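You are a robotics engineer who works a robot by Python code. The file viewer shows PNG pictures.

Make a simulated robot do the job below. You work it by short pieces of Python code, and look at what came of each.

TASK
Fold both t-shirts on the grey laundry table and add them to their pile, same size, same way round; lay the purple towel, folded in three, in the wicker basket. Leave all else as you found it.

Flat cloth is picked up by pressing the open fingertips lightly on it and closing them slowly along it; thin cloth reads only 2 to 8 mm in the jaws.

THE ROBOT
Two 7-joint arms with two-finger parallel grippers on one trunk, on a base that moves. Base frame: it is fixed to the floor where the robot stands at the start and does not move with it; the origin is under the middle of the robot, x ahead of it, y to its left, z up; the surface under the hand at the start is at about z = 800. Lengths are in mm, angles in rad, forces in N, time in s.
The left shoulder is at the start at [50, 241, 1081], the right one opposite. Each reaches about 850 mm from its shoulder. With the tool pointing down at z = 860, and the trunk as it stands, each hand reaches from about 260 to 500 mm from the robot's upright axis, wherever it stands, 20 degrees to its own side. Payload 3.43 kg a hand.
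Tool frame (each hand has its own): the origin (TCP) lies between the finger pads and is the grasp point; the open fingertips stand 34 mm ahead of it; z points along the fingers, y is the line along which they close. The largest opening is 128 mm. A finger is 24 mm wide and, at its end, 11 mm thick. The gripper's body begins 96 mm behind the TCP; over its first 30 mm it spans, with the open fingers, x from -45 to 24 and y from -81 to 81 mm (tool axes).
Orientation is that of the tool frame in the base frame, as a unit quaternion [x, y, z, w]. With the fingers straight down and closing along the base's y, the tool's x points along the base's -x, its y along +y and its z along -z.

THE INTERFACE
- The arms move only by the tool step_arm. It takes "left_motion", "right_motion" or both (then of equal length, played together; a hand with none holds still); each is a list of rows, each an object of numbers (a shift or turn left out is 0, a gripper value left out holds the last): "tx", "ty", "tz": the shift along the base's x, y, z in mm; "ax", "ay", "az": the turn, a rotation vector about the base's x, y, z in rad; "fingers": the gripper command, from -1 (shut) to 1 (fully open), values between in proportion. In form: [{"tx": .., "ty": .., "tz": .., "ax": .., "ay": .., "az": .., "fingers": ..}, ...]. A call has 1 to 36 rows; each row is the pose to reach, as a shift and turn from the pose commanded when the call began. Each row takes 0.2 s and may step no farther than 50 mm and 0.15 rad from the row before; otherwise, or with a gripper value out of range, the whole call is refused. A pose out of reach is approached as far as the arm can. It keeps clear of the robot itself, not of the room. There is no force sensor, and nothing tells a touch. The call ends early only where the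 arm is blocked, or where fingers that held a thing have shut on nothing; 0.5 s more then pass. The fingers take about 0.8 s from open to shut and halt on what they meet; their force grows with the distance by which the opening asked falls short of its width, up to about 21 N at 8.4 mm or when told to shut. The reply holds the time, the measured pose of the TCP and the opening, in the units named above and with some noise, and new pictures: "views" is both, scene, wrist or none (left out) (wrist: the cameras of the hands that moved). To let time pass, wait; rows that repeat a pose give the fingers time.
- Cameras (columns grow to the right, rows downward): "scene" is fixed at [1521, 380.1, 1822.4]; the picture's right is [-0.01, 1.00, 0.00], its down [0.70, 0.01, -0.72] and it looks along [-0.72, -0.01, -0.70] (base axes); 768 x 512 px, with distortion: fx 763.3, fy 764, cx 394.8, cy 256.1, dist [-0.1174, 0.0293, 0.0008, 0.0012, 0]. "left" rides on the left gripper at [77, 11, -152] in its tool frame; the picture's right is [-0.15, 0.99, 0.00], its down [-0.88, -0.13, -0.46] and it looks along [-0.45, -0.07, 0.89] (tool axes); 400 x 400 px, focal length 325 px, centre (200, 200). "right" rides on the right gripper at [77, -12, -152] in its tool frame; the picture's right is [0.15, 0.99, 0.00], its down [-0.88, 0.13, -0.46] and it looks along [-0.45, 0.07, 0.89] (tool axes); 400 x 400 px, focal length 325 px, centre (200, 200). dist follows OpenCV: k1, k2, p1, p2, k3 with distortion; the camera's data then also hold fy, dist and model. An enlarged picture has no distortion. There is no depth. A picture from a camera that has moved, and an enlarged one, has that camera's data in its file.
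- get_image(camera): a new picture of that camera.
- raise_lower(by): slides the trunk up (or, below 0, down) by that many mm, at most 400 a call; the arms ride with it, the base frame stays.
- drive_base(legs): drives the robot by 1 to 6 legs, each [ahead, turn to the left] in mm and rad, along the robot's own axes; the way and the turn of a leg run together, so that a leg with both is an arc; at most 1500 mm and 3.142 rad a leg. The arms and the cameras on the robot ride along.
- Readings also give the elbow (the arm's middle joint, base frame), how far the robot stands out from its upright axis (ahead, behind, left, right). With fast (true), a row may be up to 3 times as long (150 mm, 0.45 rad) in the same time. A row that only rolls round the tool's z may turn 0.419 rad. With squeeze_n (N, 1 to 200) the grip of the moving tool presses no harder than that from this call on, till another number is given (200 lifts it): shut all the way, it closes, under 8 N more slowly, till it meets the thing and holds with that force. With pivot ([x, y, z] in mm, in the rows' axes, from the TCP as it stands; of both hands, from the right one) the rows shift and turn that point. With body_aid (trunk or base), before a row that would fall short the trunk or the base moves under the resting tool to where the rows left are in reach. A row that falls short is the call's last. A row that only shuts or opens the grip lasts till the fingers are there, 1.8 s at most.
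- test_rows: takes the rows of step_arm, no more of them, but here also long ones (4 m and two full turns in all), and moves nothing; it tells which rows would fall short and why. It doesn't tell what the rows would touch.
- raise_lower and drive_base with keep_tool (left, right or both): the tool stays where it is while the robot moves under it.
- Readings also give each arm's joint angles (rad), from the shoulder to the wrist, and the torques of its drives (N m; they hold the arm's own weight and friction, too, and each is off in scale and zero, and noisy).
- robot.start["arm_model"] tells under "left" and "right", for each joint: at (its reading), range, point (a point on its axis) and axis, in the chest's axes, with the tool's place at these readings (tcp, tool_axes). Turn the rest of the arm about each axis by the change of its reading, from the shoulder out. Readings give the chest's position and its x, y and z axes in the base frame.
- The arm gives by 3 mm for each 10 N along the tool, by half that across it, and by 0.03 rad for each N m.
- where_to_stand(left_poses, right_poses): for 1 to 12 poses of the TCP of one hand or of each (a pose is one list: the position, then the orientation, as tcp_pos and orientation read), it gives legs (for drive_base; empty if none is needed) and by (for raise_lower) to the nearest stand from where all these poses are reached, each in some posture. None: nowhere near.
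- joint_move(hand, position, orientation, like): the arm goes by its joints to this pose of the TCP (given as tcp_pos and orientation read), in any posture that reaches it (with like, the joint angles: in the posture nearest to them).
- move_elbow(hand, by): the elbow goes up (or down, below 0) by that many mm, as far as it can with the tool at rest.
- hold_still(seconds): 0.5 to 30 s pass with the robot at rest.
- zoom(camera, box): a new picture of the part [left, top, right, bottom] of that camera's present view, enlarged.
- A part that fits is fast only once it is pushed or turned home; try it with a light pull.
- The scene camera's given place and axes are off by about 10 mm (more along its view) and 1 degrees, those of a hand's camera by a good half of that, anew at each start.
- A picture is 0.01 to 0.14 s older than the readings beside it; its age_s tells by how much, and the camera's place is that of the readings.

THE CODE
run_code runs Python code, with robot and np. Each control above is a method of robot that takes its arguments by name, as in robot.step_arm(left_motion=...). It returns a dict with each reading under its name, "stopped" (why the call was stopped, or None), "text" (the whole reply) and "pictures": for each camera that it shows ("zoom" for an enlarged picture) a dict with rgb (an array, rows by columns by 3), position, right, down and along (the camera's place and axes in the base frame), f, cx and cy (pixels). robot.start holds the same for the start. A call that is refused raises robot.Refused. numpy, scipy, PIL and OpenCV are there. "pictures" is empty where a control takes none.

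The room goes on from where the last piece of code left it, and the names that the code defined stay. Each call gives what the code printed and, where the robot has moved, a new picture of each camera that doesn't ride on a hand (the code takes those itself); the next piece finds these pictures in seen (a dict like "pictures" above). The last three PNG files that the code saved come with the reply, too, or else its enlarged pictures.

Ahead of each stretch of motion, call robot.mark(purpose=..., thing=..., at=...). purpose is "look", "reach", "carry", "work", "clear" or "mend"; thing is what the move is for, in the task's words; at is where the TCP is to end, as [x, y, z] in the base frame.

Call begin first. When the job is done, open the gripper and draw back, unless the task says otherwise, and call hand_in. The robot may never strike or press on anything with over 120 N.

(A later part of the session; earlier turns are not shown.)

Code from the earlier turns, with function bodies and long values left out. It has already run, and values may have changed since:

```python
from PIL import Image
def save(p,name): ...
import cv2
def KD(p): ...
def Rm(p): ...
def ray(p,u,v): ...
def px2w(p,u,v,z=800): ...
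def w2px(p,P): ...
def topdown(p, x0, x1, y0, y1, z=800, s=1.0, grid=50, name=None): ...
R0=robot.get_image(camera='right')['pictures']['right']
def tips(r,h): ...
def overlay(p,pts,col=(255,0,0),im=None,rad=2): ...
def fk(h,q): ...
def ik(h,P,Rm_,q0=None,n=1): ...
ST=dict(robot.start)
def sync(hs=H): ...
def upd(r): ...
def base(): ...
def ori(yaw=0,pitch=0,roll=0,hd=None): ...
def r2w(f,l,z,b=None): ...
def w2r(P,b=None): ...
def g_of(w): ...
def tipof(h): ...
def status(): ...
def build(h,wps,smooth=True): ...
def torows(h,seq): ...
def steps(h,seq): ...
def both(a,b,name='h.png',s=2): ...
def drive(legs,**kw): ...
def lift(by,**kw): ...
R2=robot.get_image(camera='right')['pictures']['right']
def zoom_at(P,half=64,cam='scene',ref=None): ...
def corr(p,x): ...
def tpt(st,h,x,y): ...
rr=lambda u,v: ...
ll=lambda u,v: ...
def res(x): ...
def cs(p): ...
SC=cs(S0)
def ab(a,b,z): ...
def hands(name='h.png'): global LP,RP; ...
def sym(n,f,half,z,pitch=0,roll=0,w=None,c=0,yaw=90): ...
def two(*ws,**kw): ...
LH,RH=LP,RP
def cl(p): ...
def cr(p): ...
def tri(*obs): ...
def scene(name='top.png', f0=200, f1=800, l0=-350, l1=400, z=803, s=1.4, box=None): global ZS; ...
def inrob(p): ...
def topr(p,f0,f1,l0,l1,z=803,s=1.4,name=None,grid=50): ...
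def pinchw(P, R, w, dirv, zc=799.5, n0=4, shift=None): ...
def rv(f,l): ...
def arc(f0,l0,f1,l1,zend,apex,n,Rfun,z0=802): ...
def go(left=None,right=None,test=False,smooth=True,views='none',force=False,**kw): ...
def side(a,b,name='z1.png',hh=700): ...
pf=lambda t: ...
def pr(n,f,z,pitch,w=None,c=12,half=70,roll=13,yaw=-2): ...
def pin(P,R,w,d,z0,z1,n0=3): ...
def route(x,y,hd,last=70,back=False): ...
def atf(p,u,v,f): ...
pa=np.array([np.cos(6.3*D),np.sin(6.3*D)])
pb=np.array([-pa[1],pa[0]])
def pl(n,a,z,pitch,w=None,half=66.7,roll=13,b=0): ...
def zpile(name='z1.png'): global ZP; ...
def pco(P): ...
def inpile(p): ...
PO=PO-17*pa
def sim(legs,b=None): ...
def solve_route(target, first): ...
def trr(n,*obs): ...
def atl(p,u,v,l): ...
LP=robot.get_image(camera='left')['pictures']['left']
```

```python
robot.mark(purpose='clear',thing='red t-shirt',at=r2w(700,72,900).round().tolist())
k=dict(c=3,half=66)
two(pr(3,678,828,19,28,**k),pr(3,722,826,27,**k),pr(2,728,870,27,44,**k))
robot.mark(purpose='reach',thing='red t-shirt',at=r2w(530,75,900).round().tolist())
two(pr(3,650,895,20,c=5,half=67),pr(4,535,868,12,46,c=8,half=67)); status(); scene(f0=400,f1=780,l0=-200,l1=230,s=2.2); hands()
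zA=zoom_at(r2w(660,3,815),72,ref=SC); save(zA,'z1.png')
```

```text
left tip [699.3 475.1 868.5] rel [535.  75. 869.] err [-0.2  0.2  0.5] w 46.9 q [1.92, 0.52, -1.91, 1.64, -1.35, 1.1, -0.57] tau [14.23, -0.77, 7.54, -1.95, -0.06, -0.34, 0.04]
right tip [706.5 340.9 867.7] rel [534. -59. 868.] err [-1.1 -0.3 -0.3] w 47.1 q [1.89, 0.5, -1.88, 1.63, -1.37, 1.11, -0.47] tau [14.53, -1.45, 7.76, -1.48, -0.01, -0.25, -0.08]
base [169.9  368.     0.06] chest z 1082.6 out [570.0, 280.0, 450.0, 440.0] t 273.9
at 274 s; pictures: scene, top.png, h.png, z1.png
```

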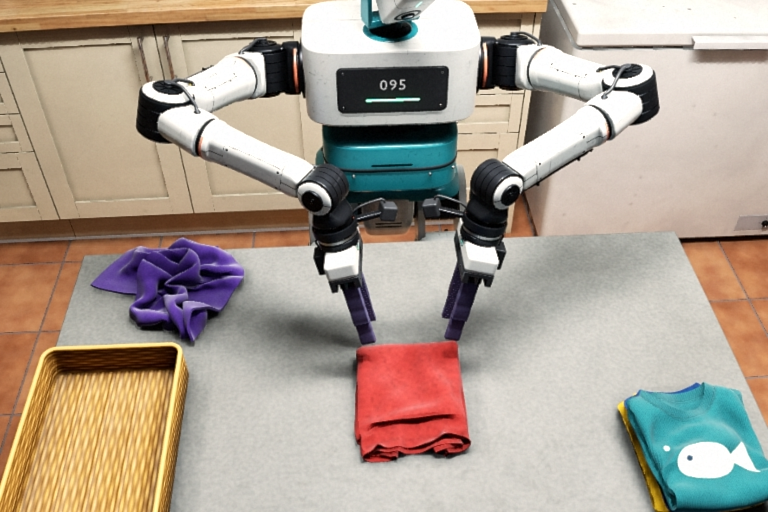

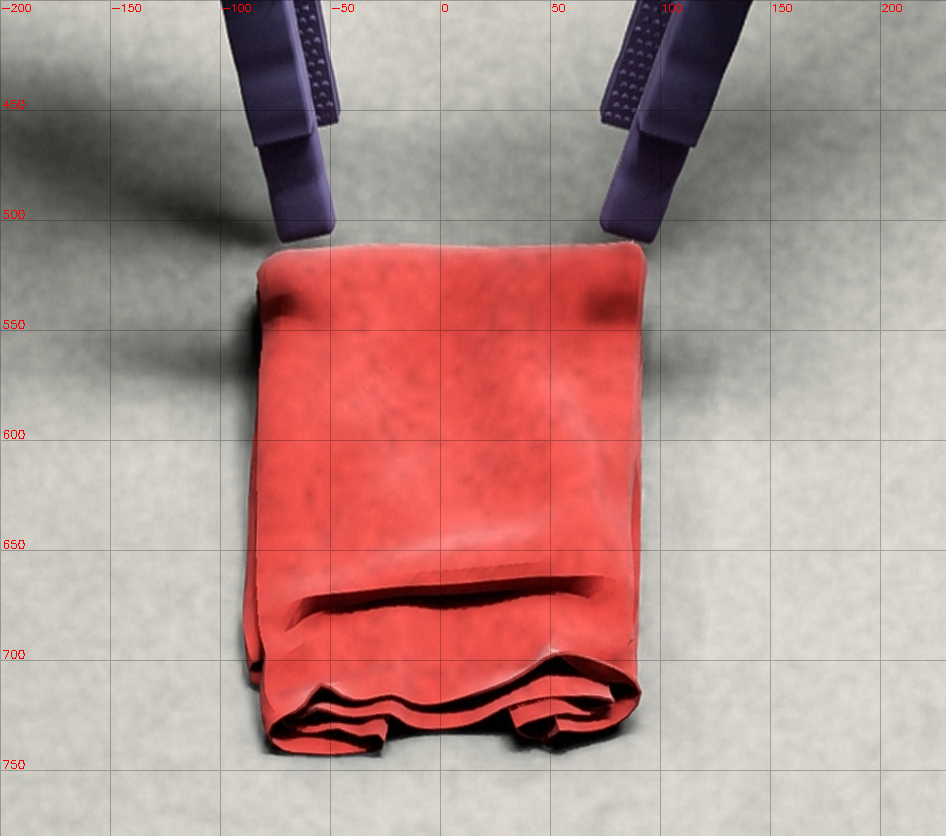

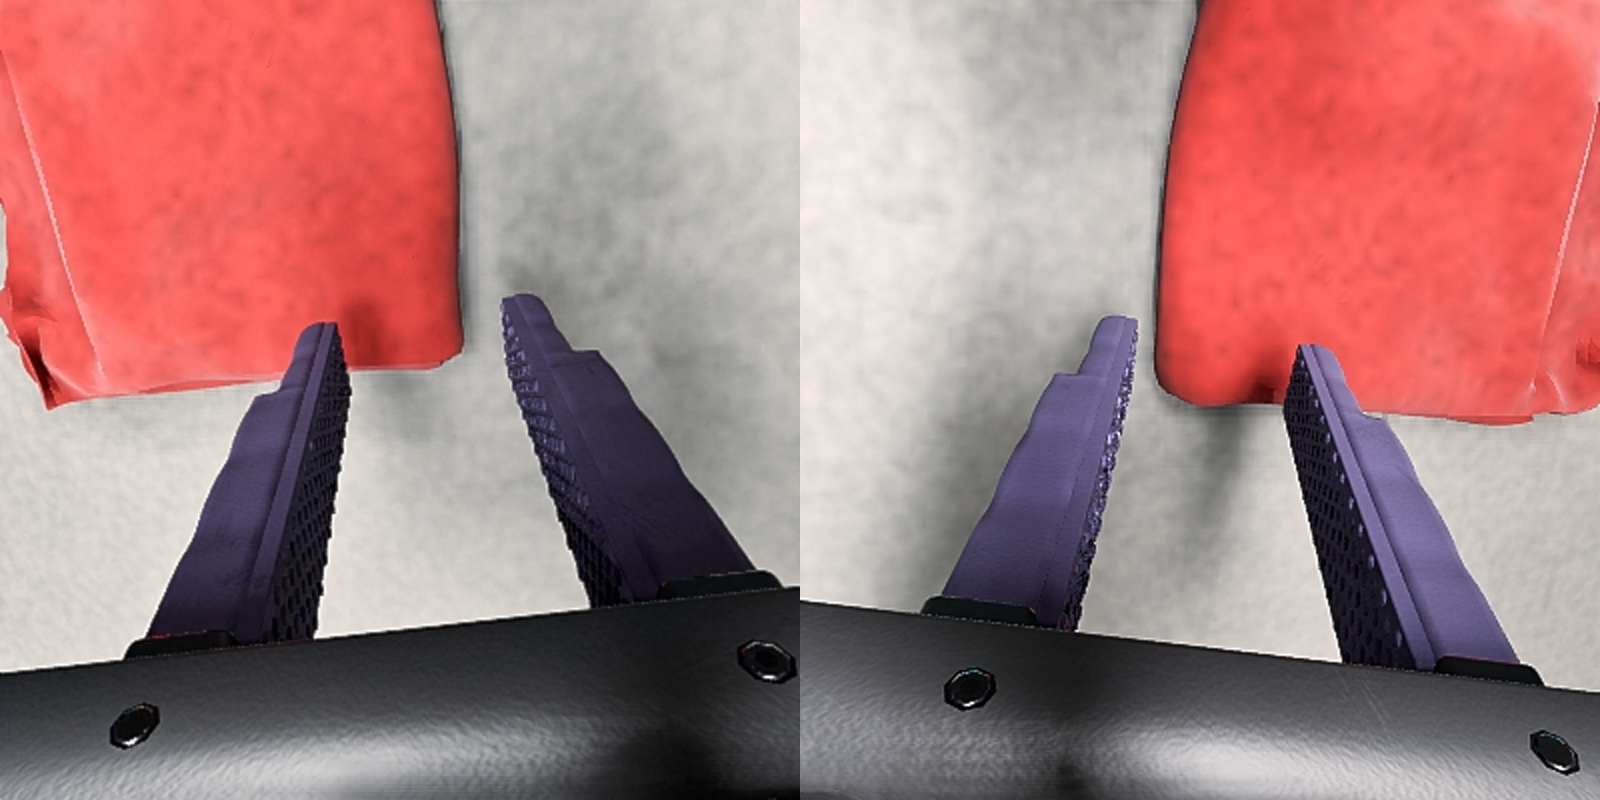

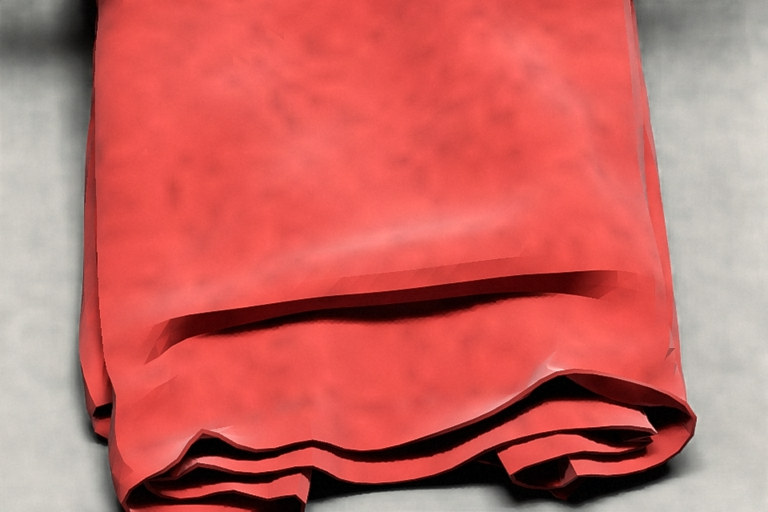

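```python
eL=w2r(px2w(cl(LP),*ll(460,300),809)); eR=w2r(px2w(cr(RP),*rr(1155,330),809)); print(eL,eR)
robot.mark(purpose='reach',thing='red t-shirt',at=r2w(525,78,840).round().tolist())
go(left=pin(r2w(eL[0]+19,72,0),ori(90,12,-13),44,rv(-13,0),807,808.5),right=pin(r2w(eR[0]+19,-61,0),ori(-90,12,13),44,rv(-13,0),807,808.5),smooth=False); status(); hands()
```

```text
[531.66447074  68.65945945 809.        ] [525.41473227 -56.9910559  809.        ]
left tip [703.1 471.7 810.8] rel [538.  72. 811.] err [ 0.9 -0.3  2.3] w 7.9 q [1.82, 0.5, -1.95, 1.63, -1.44, 1.0, -0.51] tau [12.98, -0.26, 5.68, -0.64, 0.07, 0.1, 0.08]
right tip [703.6 339.4 810.3] rel [531. -61. 810.] err [-0.6  0.3  1.7] w 8.5 q [1.8, 0.5, -1.92, 1.66, -1.48, 1.02, -0.46] tau [13.24, -0.65, 6.19, -0.31, 0.2, 0.09, -0.04]
base [169.9  368.     0.06] chest z 1082.6 out [580.0, 280.0, 440.0, 440.0] t 277.0
at 277 s; pictures: scene, h.png
```

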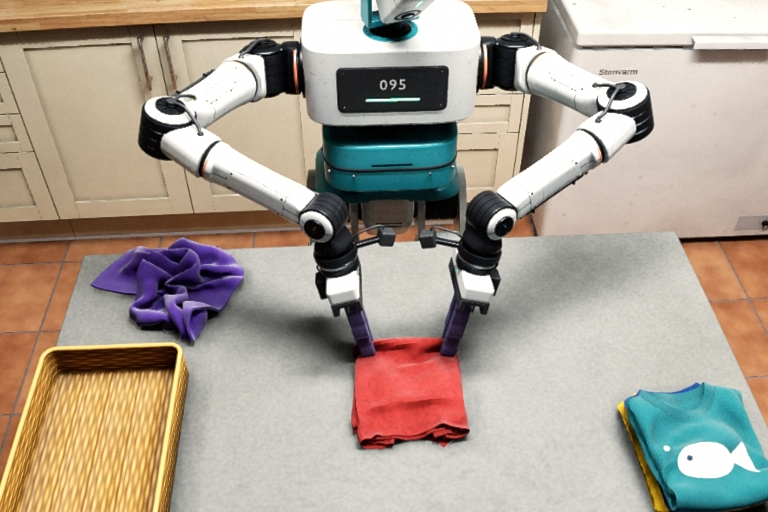

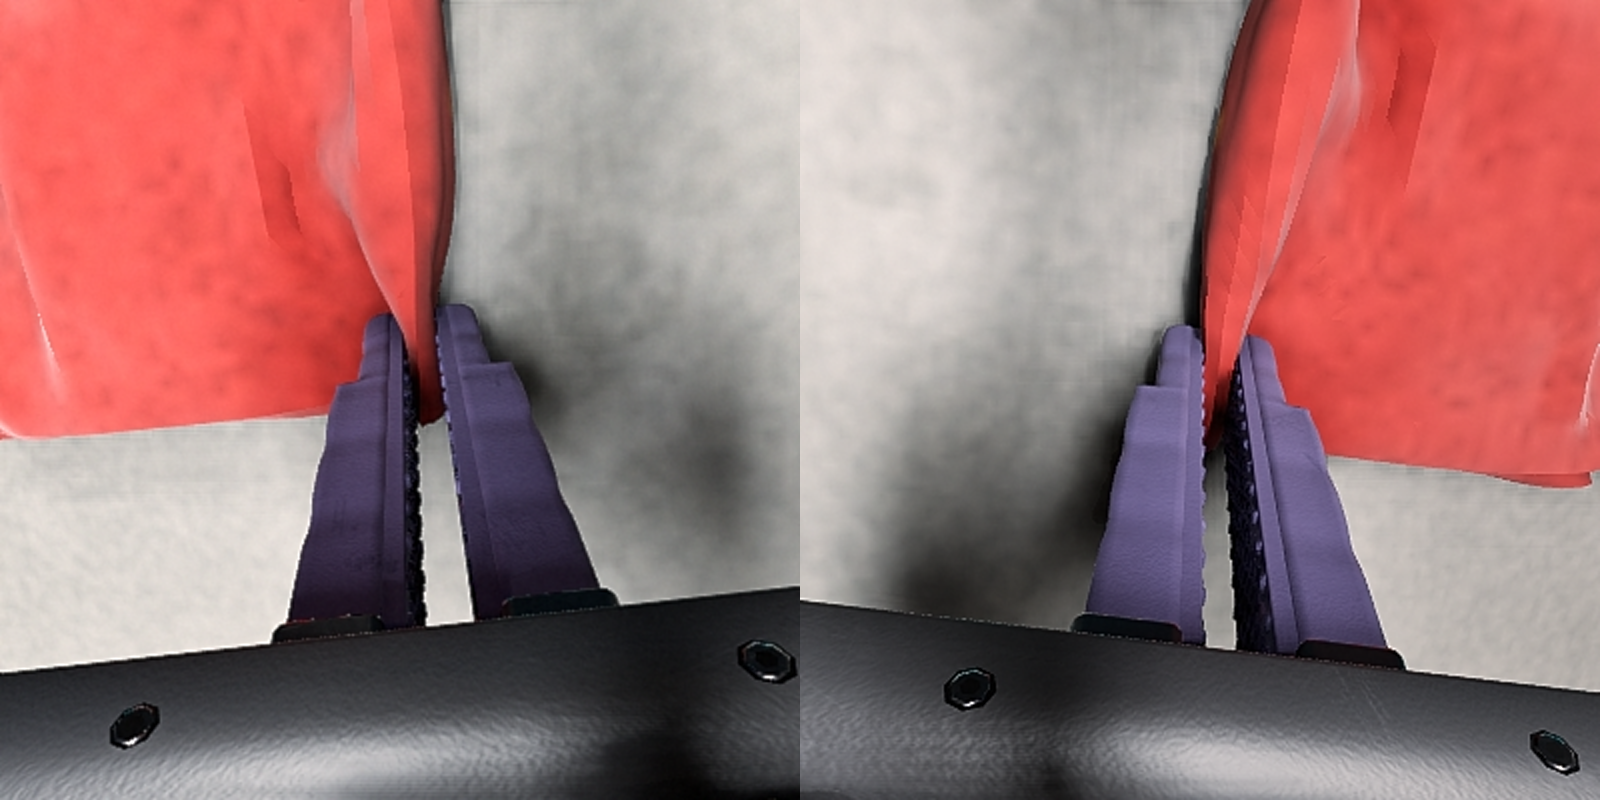

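```python
robot.mark(purpose='carry',thing='red t-shirt',at=[730,800,1160])
k=dict(c=6,half=66.7)
two(pr(4,555,900,10,yaw=-2,**k),pr(5,570,1065,10,yaw=-1,**k),pr(2,545,1125,9,yaw=0,c=20,half=66.7)); print(ST['left_grip_width'],ST['right_grip_width'])
lg=route(198,662,0.155,last=35); print(np.round(lg,3))
drive(lg); status(); hands()
zh=zoom_at(r2w(548,20,1000),110,ref=SC); save(zh,'z1.png')
print(w2r(np.r_[PO,850]),w2r(np.r_[PO+215*pa,850]))
```

```text
7.5 8.5
[[  0.      1.533]
 [288.669   0.   ]
 [  0.     -1.438]
 [ 35.      0.   ]]
left tip [ 722.   834.3 1125.2] rel [ 542.   85. 1125.] err [0. 0. 0.] w 7.2 q [2.22, 0.32, -1.69, 1.0, -1.02, 1.69, -0.83] tau [14.7, 0.15, 5.5, -2.22, -0.08, -0.32, 0.01]
right tip [ 742.5  702.6 1125.2] rel [ 541.  -48. 1125.] err [0. 0. 0.] w 7.9 q [2.2, 0.22, -1.65, 0.94, -1.04, 1.7, -0.78] tau [15.09, 0.55, 5.64, -2.06, -0.03, -0.3, 0.01]
base [200.6   664.2     0.159] chest z 1082.1 out [590.0, 280.0, 390.0, 360.0] t 289.8
[609.8621952   76.67457091 850.        ] [824.60367307  66.13428231 850.        ]
at 291 s; pictures: scene, h.png, z1.png
```

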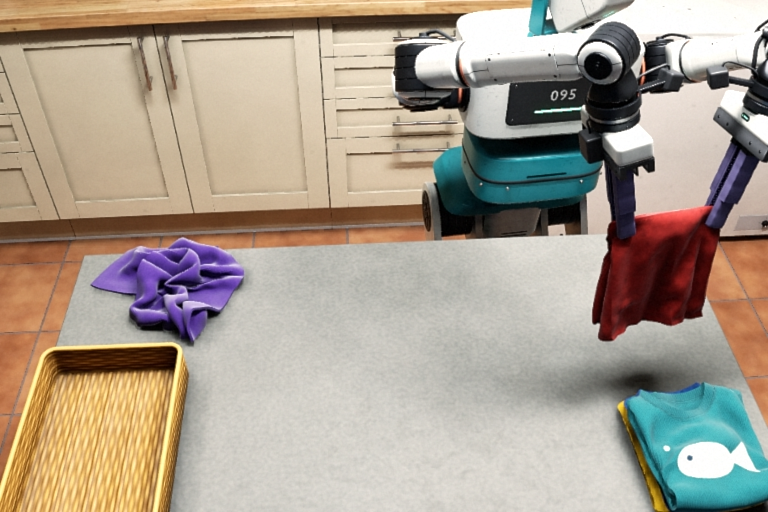

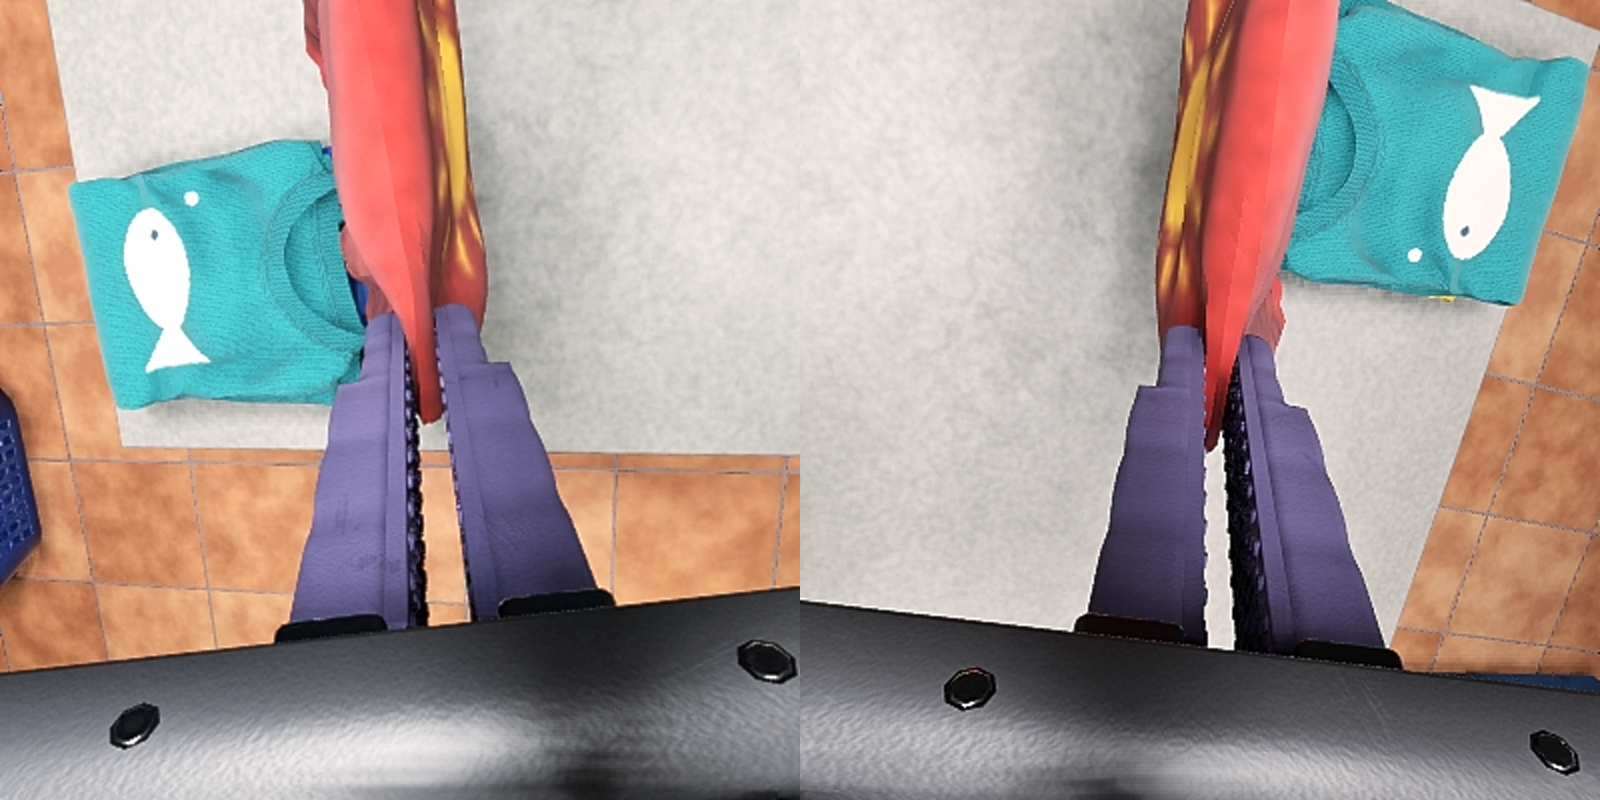

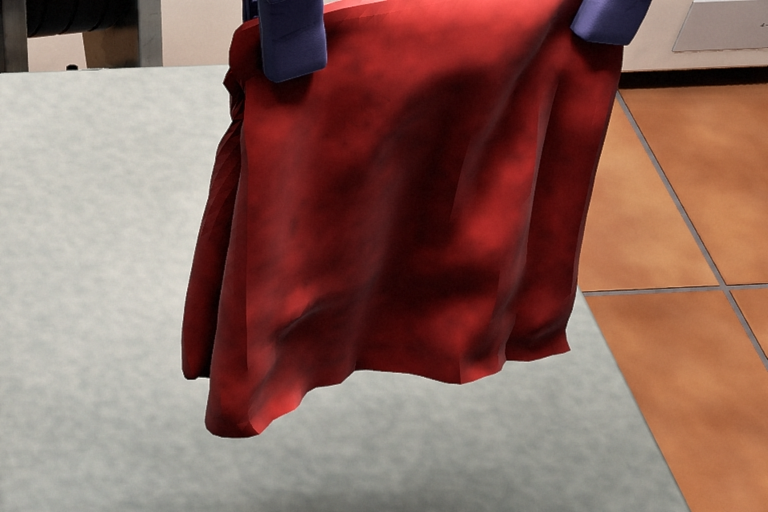

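```python
robot.mark(purpose='carry',thing='red t-shirt',at=np.r_[PO+170*pa+70*pb,925].round().tolist())
k=dict(b=-2)
two(pl(4,-36,1078,7,**k),pl(3,-26,1036,7,**k),pl(3,22,1024,12,**k),pl(3,76,1002,20,**k)); status(); zpile(); hands()
```

```text
left tip [ 858.9  909.2 1001.3] rel [ 689.  138. 1001.] err [-0.1 -0.1 -0.6] w 7.2 q [1.92, 0.3, -1.73, 0.76, -1.23, 1.37, -1.2] tau [18.35, -0.36, 4.97, -1.74, -0.14, -0.48, -0.01]
right tip [ 874.1  776.2 1001.6] rel [ 683.    4. 1002.] err [ 0.5 -0.4 -0.4] w 7.9 q [1.92, -0.05, -1.75, 0.55, -1.25, 1.35, -0.95] tau [18.57, 1.43, 4.44, -1.44, -0.19, -0.59, 0.04]
base [200.8   664.2     0.159] chest z 1082.1 out [720.0, 280.0, 380.0, 290.0] t 294.1
at 294 s; pictures: scene, z1.png, h.png
```

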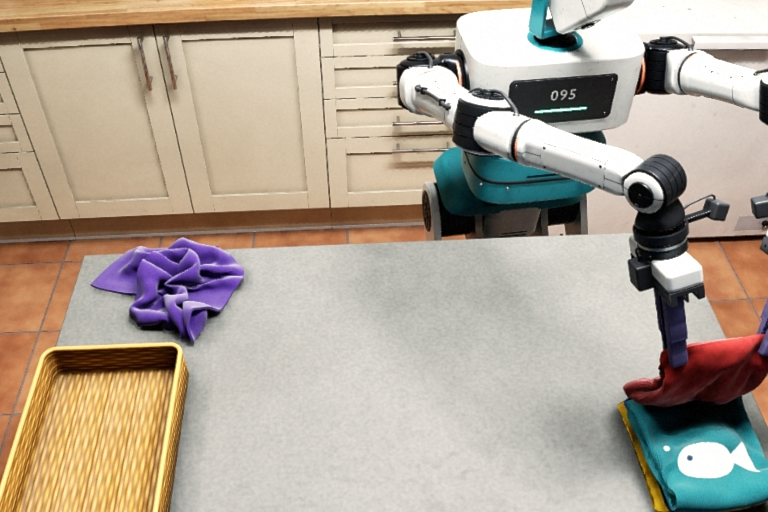

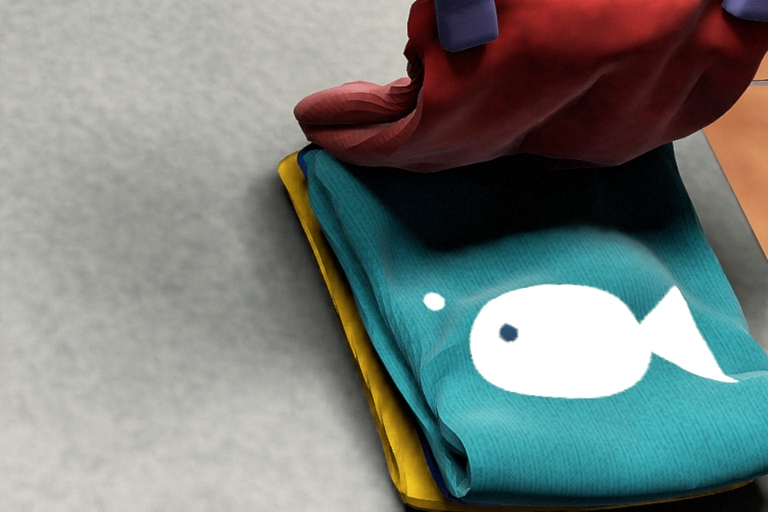

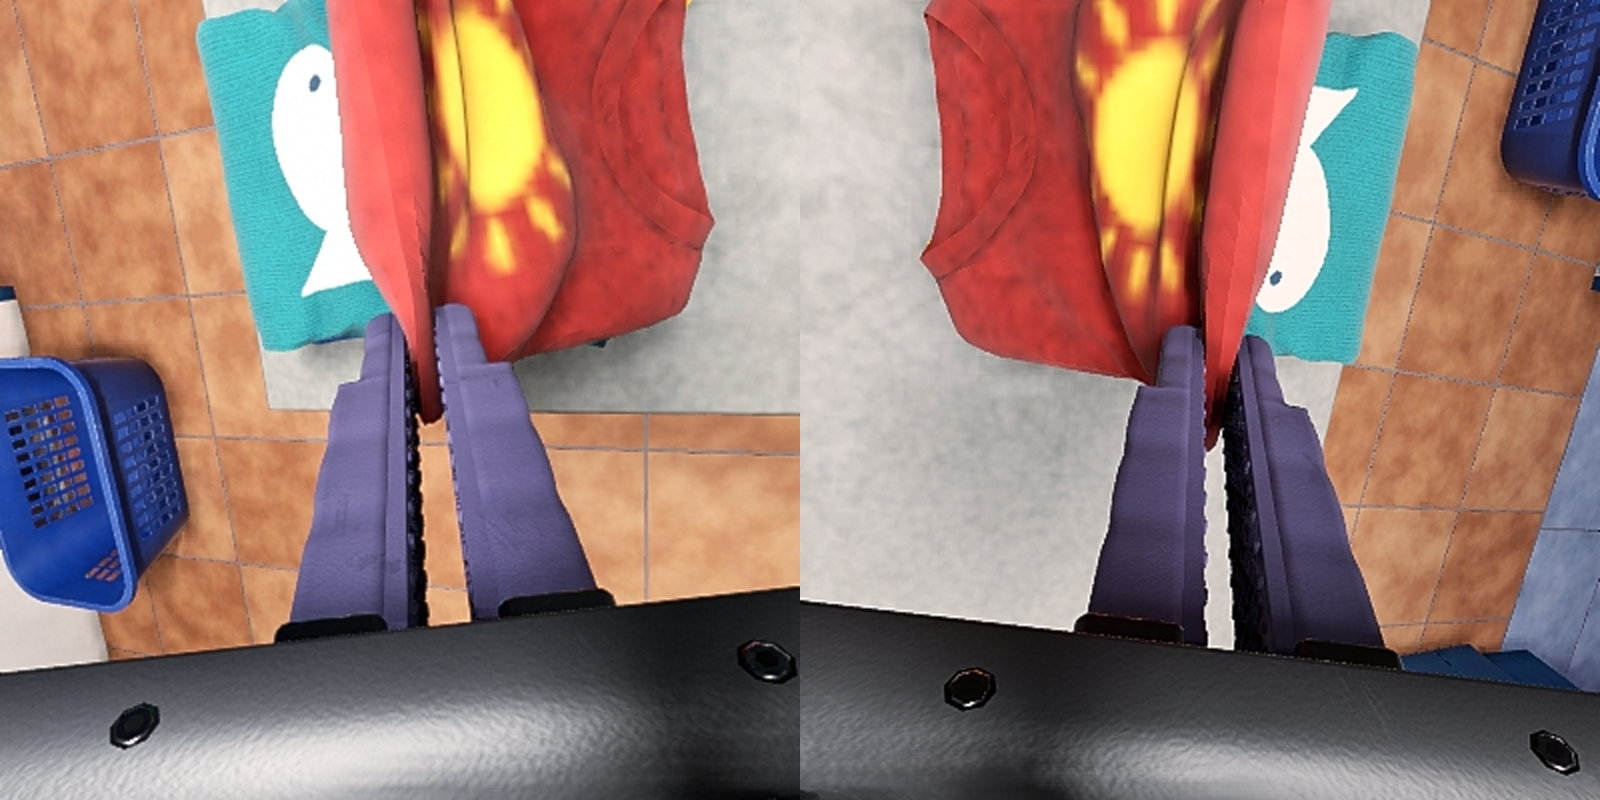

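```python
A,B=cl(LP),cr(RP)
print('collar P',pco(tri((A,ll(714,222)),(B,rr(924,12)))[0]))
two(pl(3,134,962,30,**k),pl(4,186,901,39,**k)); status(); zpile(); hands()
```

```text
collar P [-12.   46.7 832.3]
left tip [968.4 921.4 900.7] rel [799. 132. 901.] err [-0.   0.3 -0.3] w 7.2 q [1.66, 0.24, -1.74, 0.64, -1.38, 0.84, -1.32] tau [19.84, 0.74, 4.64, -0.92, -0.25, -0.8, 0.1]
right tip [983.2 788.5 900.6] rel [792.  -1. 901.] err [ 0.1 -0.2 -0.4] w 7.9 q [1.66, -0.13, -1.85, 0.38, -1.44, 0.86, -1.03] tau [19.8, 0.76, 3.51, -1.59, -0.27, -0.67, 0.01]
base [200.8   664.2     0.159] chest z 1082.1 out [820.0, 280.0, 360.0, 300.0] t 296.4
at 297 s; pictures: scene, z1.png, h.png
```

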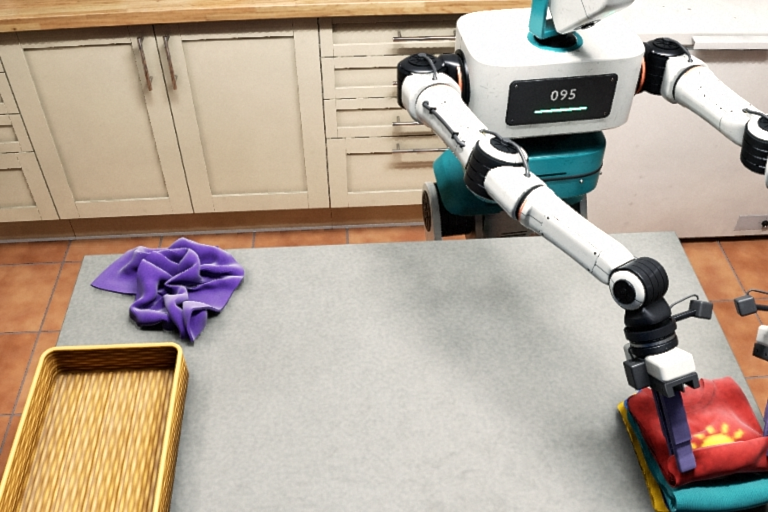

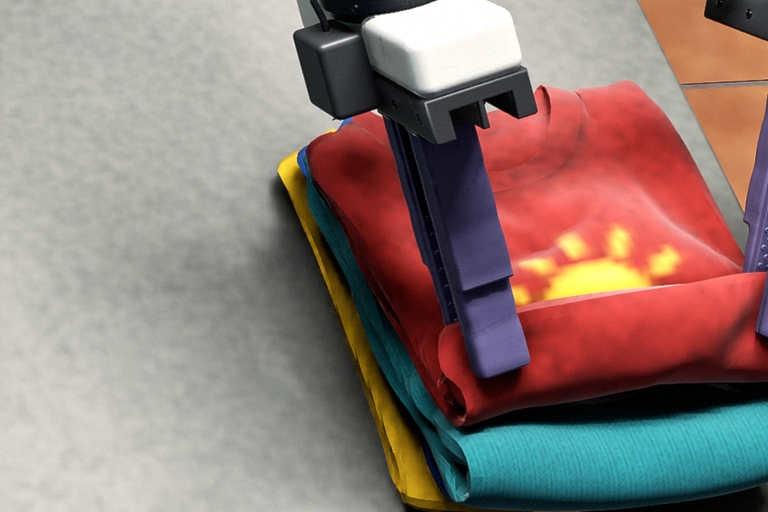

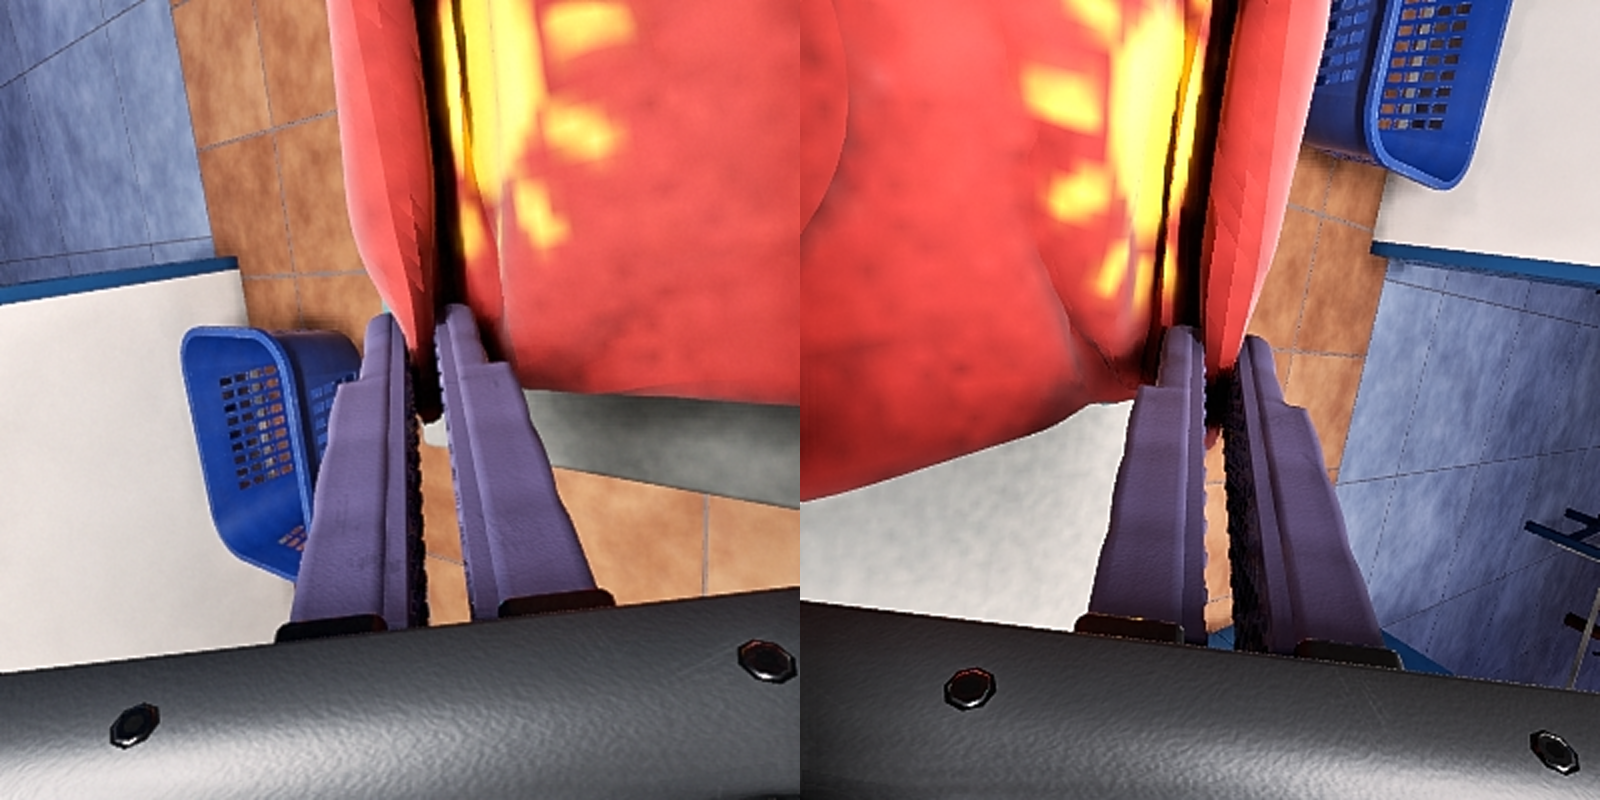

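```python
print([pco(px2w(ZP,540,87,z)) for z in (850,860,870)])
robot.mark(purpose='clear',thing='red t-shirt',at=np.r_[PO+20*pa+90*pb,1040].round().tolist())
two(pl(3,194,903,41,30,**k),pl(3,214,912,48,34,**k),pl(3,195,972,42,50,half=75),pl(6,30,1010,15,50,half=90)); status(); zpile(); hands()
A,B=cl(LP),cr(RP)
Image.fromarray(np.hstack([topdown(inpile(p),-40,290,-130,130,z=875,s=2.2,grid=25) for p in (B,A,ZP)])).save('top.png')
```

```text
[array([  8.2,  42.6, 850. ]), array([ 15.1,  36.7, 860. ]), array([ 22. ,  30.8, 870. ])]
TEST n 15 right hand would fall short: row 10, 11 (row 10: the arm is stretched; short by 5.0 mm and 0.017 rad; another posture of the arm reaches the last pose; with body_aid the robot looks for a place from which the rows are in reach)
Traceback (most recent call last):
  File "code85", line 4, in <module>
    two(pl(3,194,903,41,30,**k),pl(3,214,912,48,34,**k),pl(3,195,972,42,50,half=75),pl(6,30,1010,15,50,half=90)); status(); zpile(); hands()
    ~~~^^^^^^^^^^^^^^^^^^^^^^^^^^^^^^^^^^^^^^^^^^^^^^^^^^^^^^^^^^^^^^^^^^^^^^^^^^^^^^^^^^^^^^^^^^^^^^^^^^^^^^^^^
  File "code14", line 5, in two
    def two(*ws,**kw): return go(left=[w['left'] for w in ws],right=[w['right'] for w in ws],**kw)
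                              ~~^^^^^^^^^^^^^^^^^^^^^^^^^^^^^^^^^^^^^^^^^^^^^^^^^^^^^^^^^^^^^^^^^^
  File "code27", line 19, in go
    if not test: raise RuntimeError('would fall short')
                 ^^^^^^^^^^^^^^^^^^^^^^^^^^^^^^^^^^^^^^
RuntimeError: would fall short
at 297 s; pictures: scene
```

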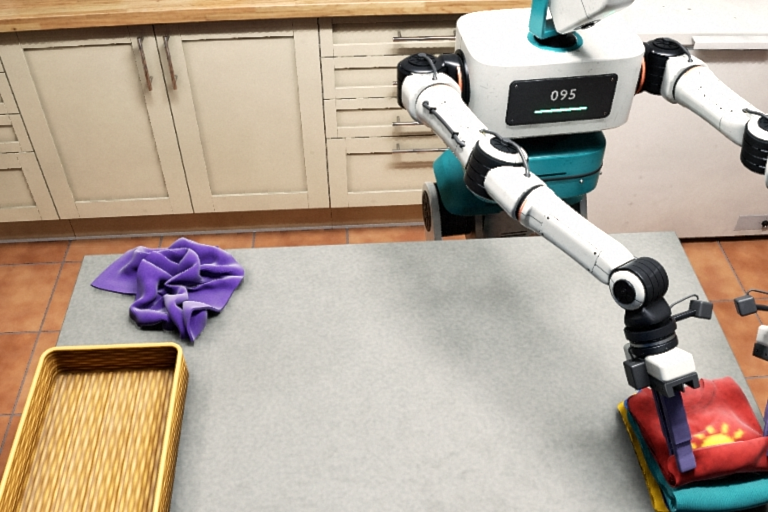

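```python
two(pl(3,194,903,41,30,**k),pl(3,214,912,48,34,**k),pl(3,190,970,46,50,half=78),pl(6,30,1010,20,50,half=90)); status(); zpile(); hands()
A,B=cl(LP),cr(RP)
Image.fromarray(np.hstack([topdown(inpile(p),-40,290,-130,130,z=875,s=2.2,grid=25) for p in (B,A,ZP)])).save('top.png')
```

```text
left tip [ 810.8  929.7 1009.9] rel [ 644.  165. 1010.] err [ 0.   0.3 -0.1] w 49.7 q [2.0, 0.52, -1.77, 1.12, -1.23, 1.34, -1.07] tau [15.74, -1.64, 6.62, -1.85, 0.05, -0.42, 0.04]
right tip [ 830.6  750.1 1010.3] rel [ 635.  -15. 1010.] err [ 0.2 -0.2  0.3] w 49.7 q [2.03, 0.18, -1.81, 1.02, -1.23, 1.28, -0.72] tau [16.23, -0.19, 6.55, -2.29, -0.05, -0.36, -0.07]
base [200.8   664.3     0.159] chest z 1082.3 out [680.0, 280.0, 440.0, 350.0] t 302.8
at 303 s; pictures: scene, z1.png, h.png, top.png
```

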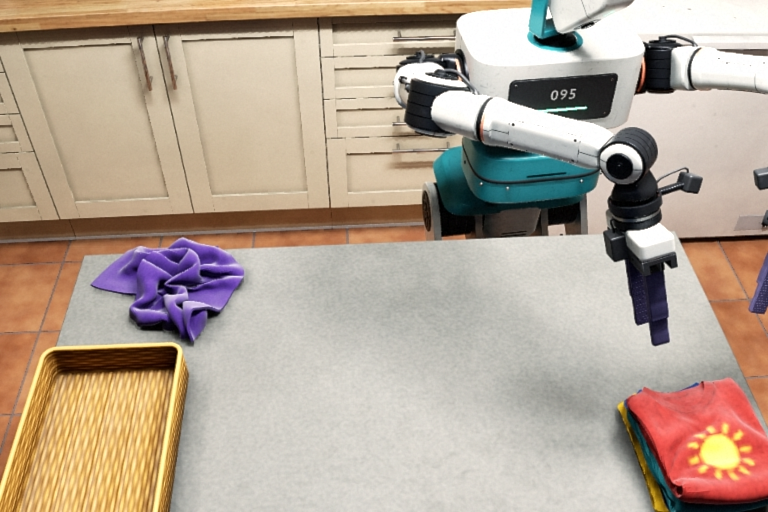

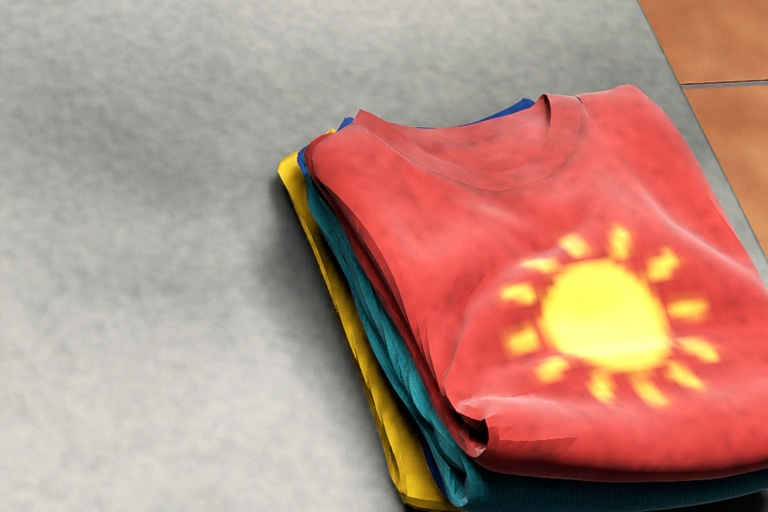

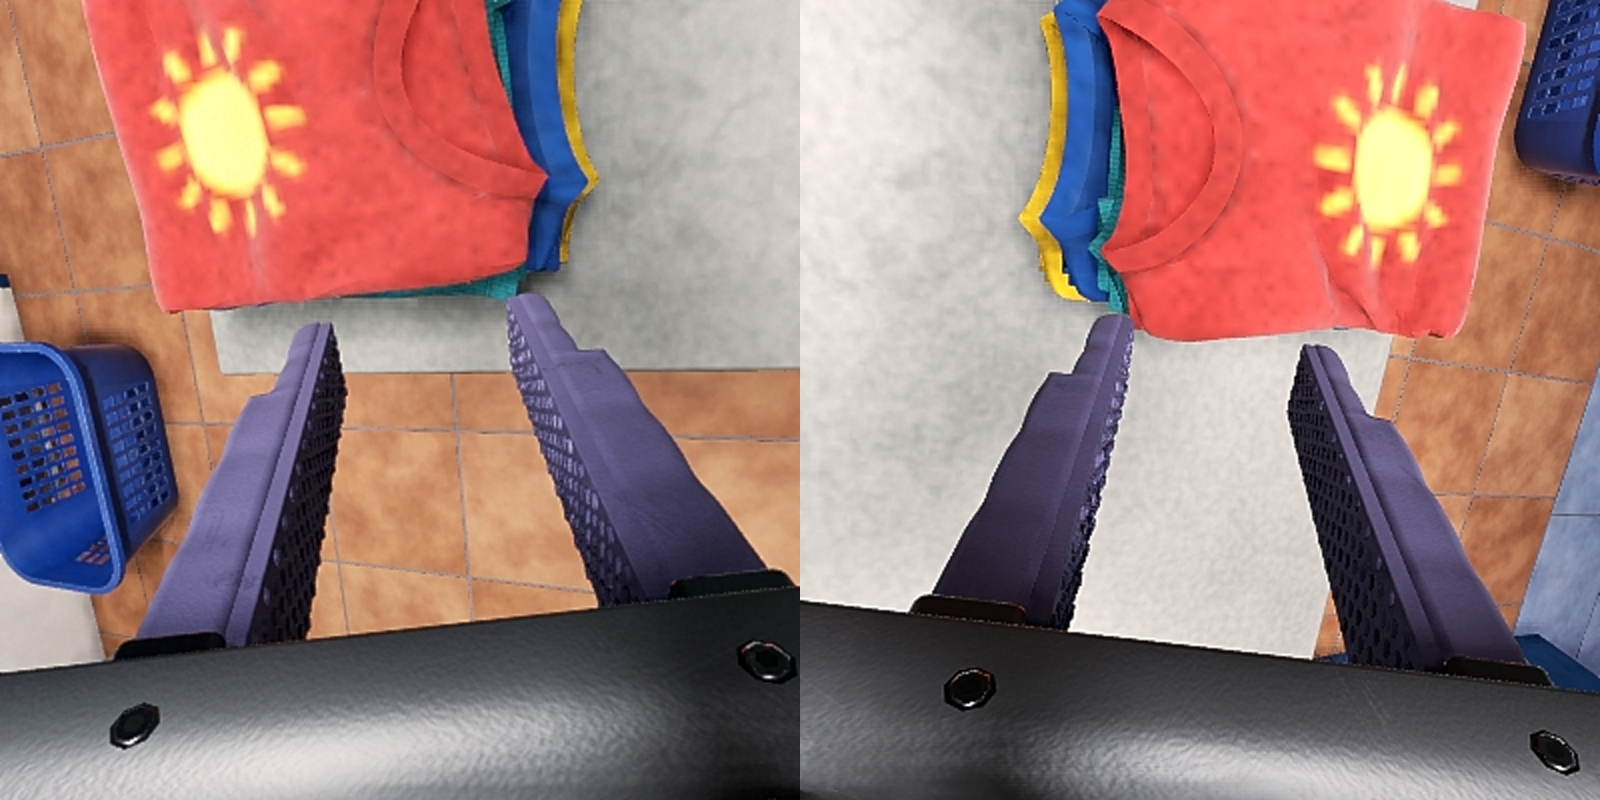

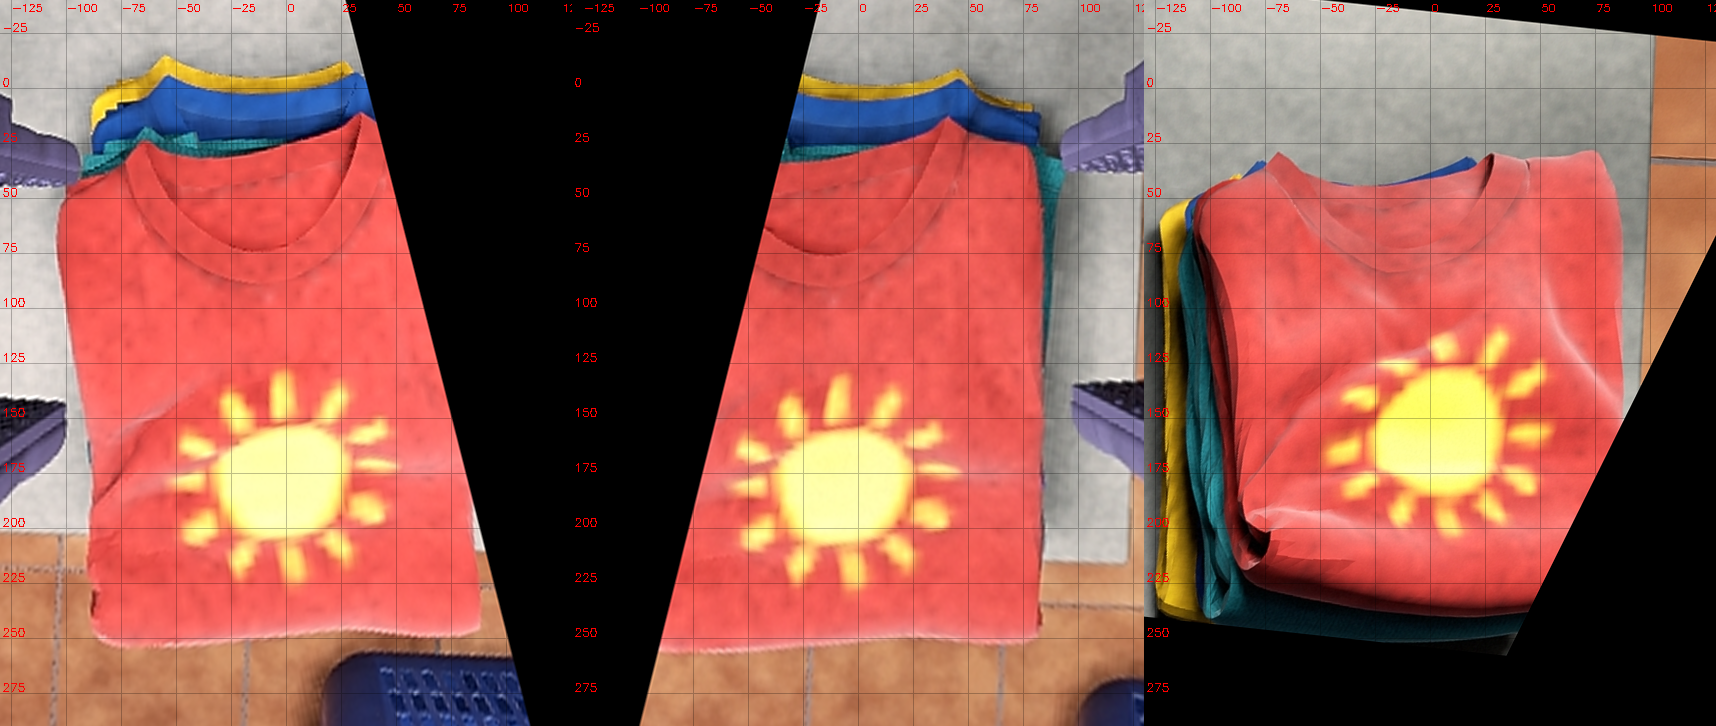

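```python
for n,obs in dict(sun=[(A,ll(224,132)),(B,rr(1393,170))],colP=[(A,ll(547,178)),(B,rr(1098,14))],foldP=[(A,ll(162,310)),(B,rr(1524,22))]).items():
    P,e=tri(*obs); print(n,pco(P),e)
robot.mark(purpose='reach',thing='purple towel',at=[575,-120,1060])
go(left=[(8,r2w(430,120,1020),ori(90,0,-10),50)],right=[(8,r2w(370,-330,1030),ori(-90,0,18),50)])
lg=solve_route(np.array([183,170,0.066]),-100); print(np.round(lg,3),sim(lg))
drive(lg); status(); hands()
zt=zoom_at([550,-50,820],105,ref=SC); save(zt,'z1.png')
```

```text
sun [166.   -4.4 893.7] [np.float64(0.3), np.float64(0.3)]
colP [ 16.7  40.7 851.7] [np.float64(0.2), np.float64(0.2)]
foldP [228.4  79.4 895. ] [np.float64(1.6), np.float64(1.6)]
[[-100.       1.499]
 [-424.198    0.   ]
 [   0.      -1.594]] [183.    170.      0.066]
left tip [ 606.5  310.5 1019.3] rel [ 432.  119. 1019.] err [0. 0. 0.] w 49.7 q [2.19, 0.64, -1.76, 1.67, -0.97, 1.57, -0.55] tau [12.6, -0.76, 6.34, -2.72, 0.04, -0.25, 0.1]
right tip [ 575.7 -142.4 1029.7] rel [ 370. -331. 1030.] err [0. 0. 0.] w 49.7 q [2.29, 1.29, -1.75, 1.77, -0.98, 1.85, -0.93] tau [8.1, -7.44, 6.74, -1.24, 0.25, -0.15, -0.04]
base [183.6  161.9    0.07] chest z 1082.6 out [500.0, 280.0, 480.0, 600.0] t 315.4
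at 315 s; pictures: scene, h.png, z1.png
```

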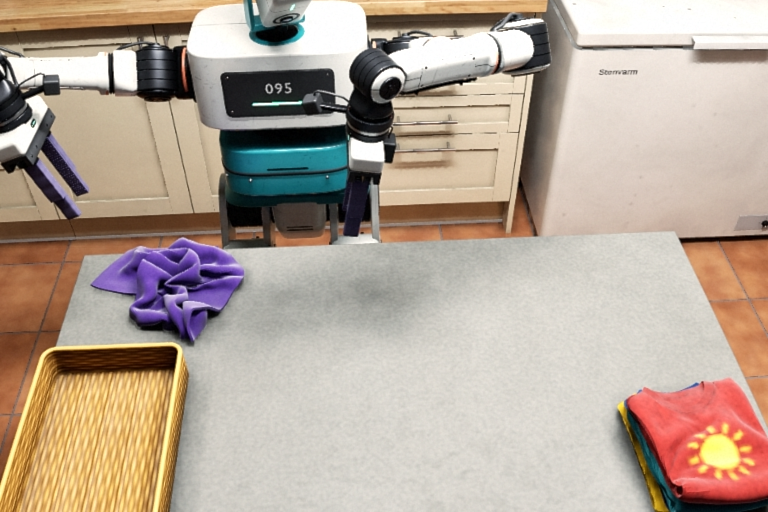

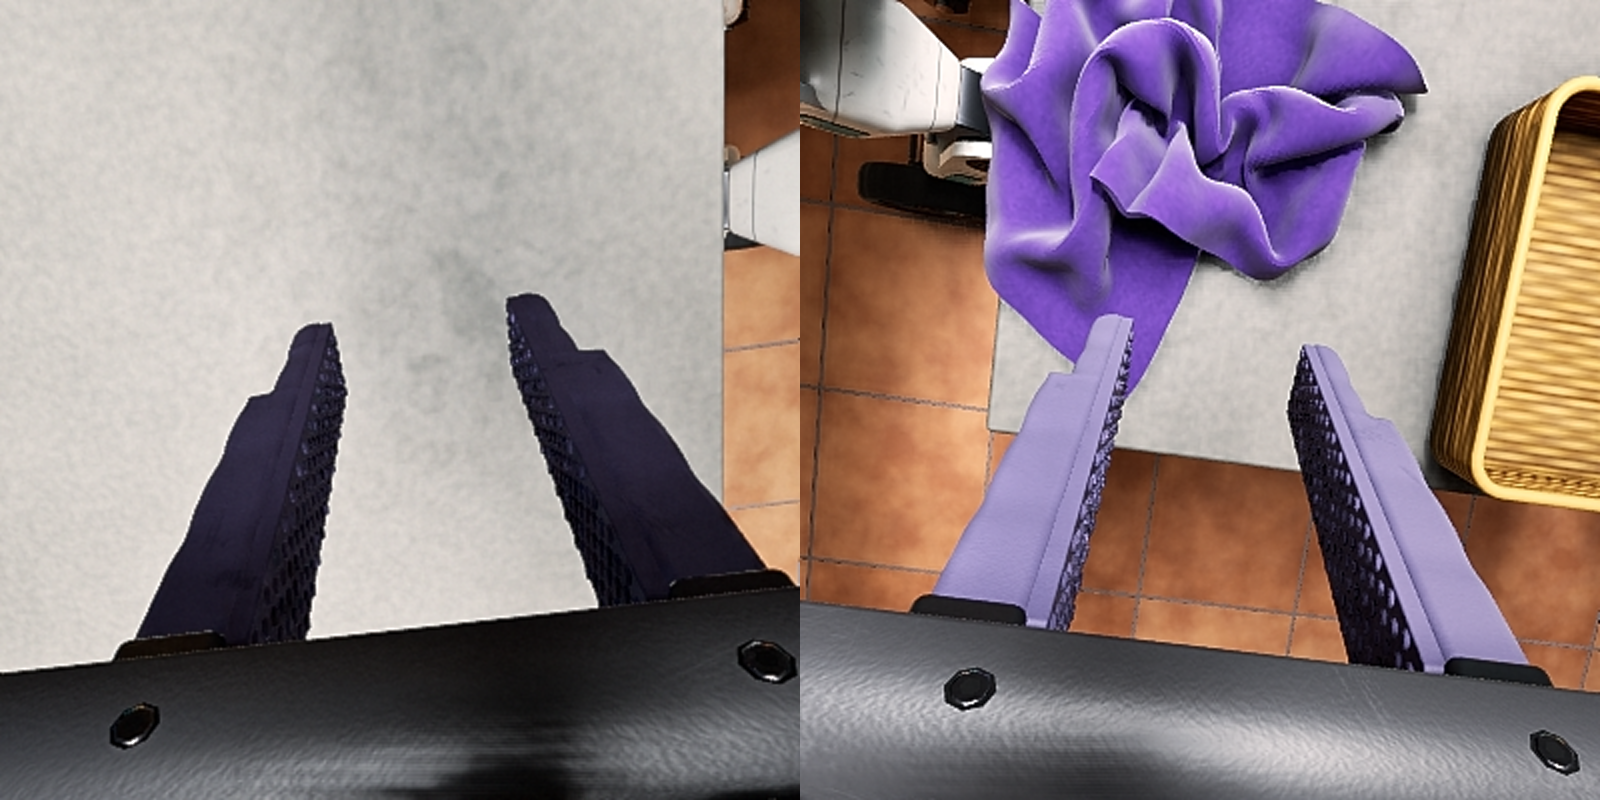

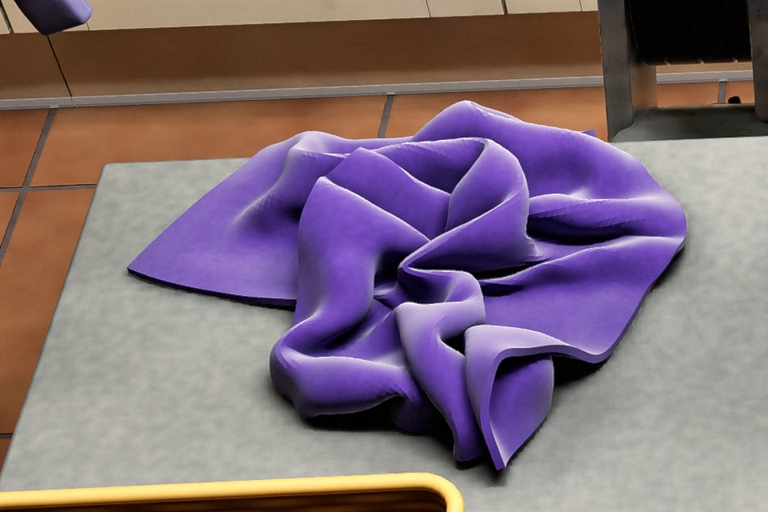

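```python
def crop(p,box,s):
    im=np.asarray(p['rgb'])[box[1]:box[3],box[0]:box[2]]; return cv2.resize(im,None,fx=s,fy=s,interpolation=cv2.INTER_CUBIC)
Image.fromarray(np.hstack([topdown(p,400,720,-220,120,z=815,s=2.4,grid=20) for p in (cr(R0),cr(RP))])).save('top.png')
Image.fromarray(np.hstack([crop(R2,(30,200,270,340),4),crop(RH,(90,180,180,320),4)])).save('z1.png')
zr=robot.zoom(camera='right',box=[80,0,320,240])['pictures']['zoom']; Image.fromarray(cv2.resize(zr['rgb'],None,fx=2.5,fy=2.5,interpolation=cv2.INTER_CUBIC)).save('z2.png')
```

```text
at 315 s; pictures: top.png, z1.png, z2.png
```

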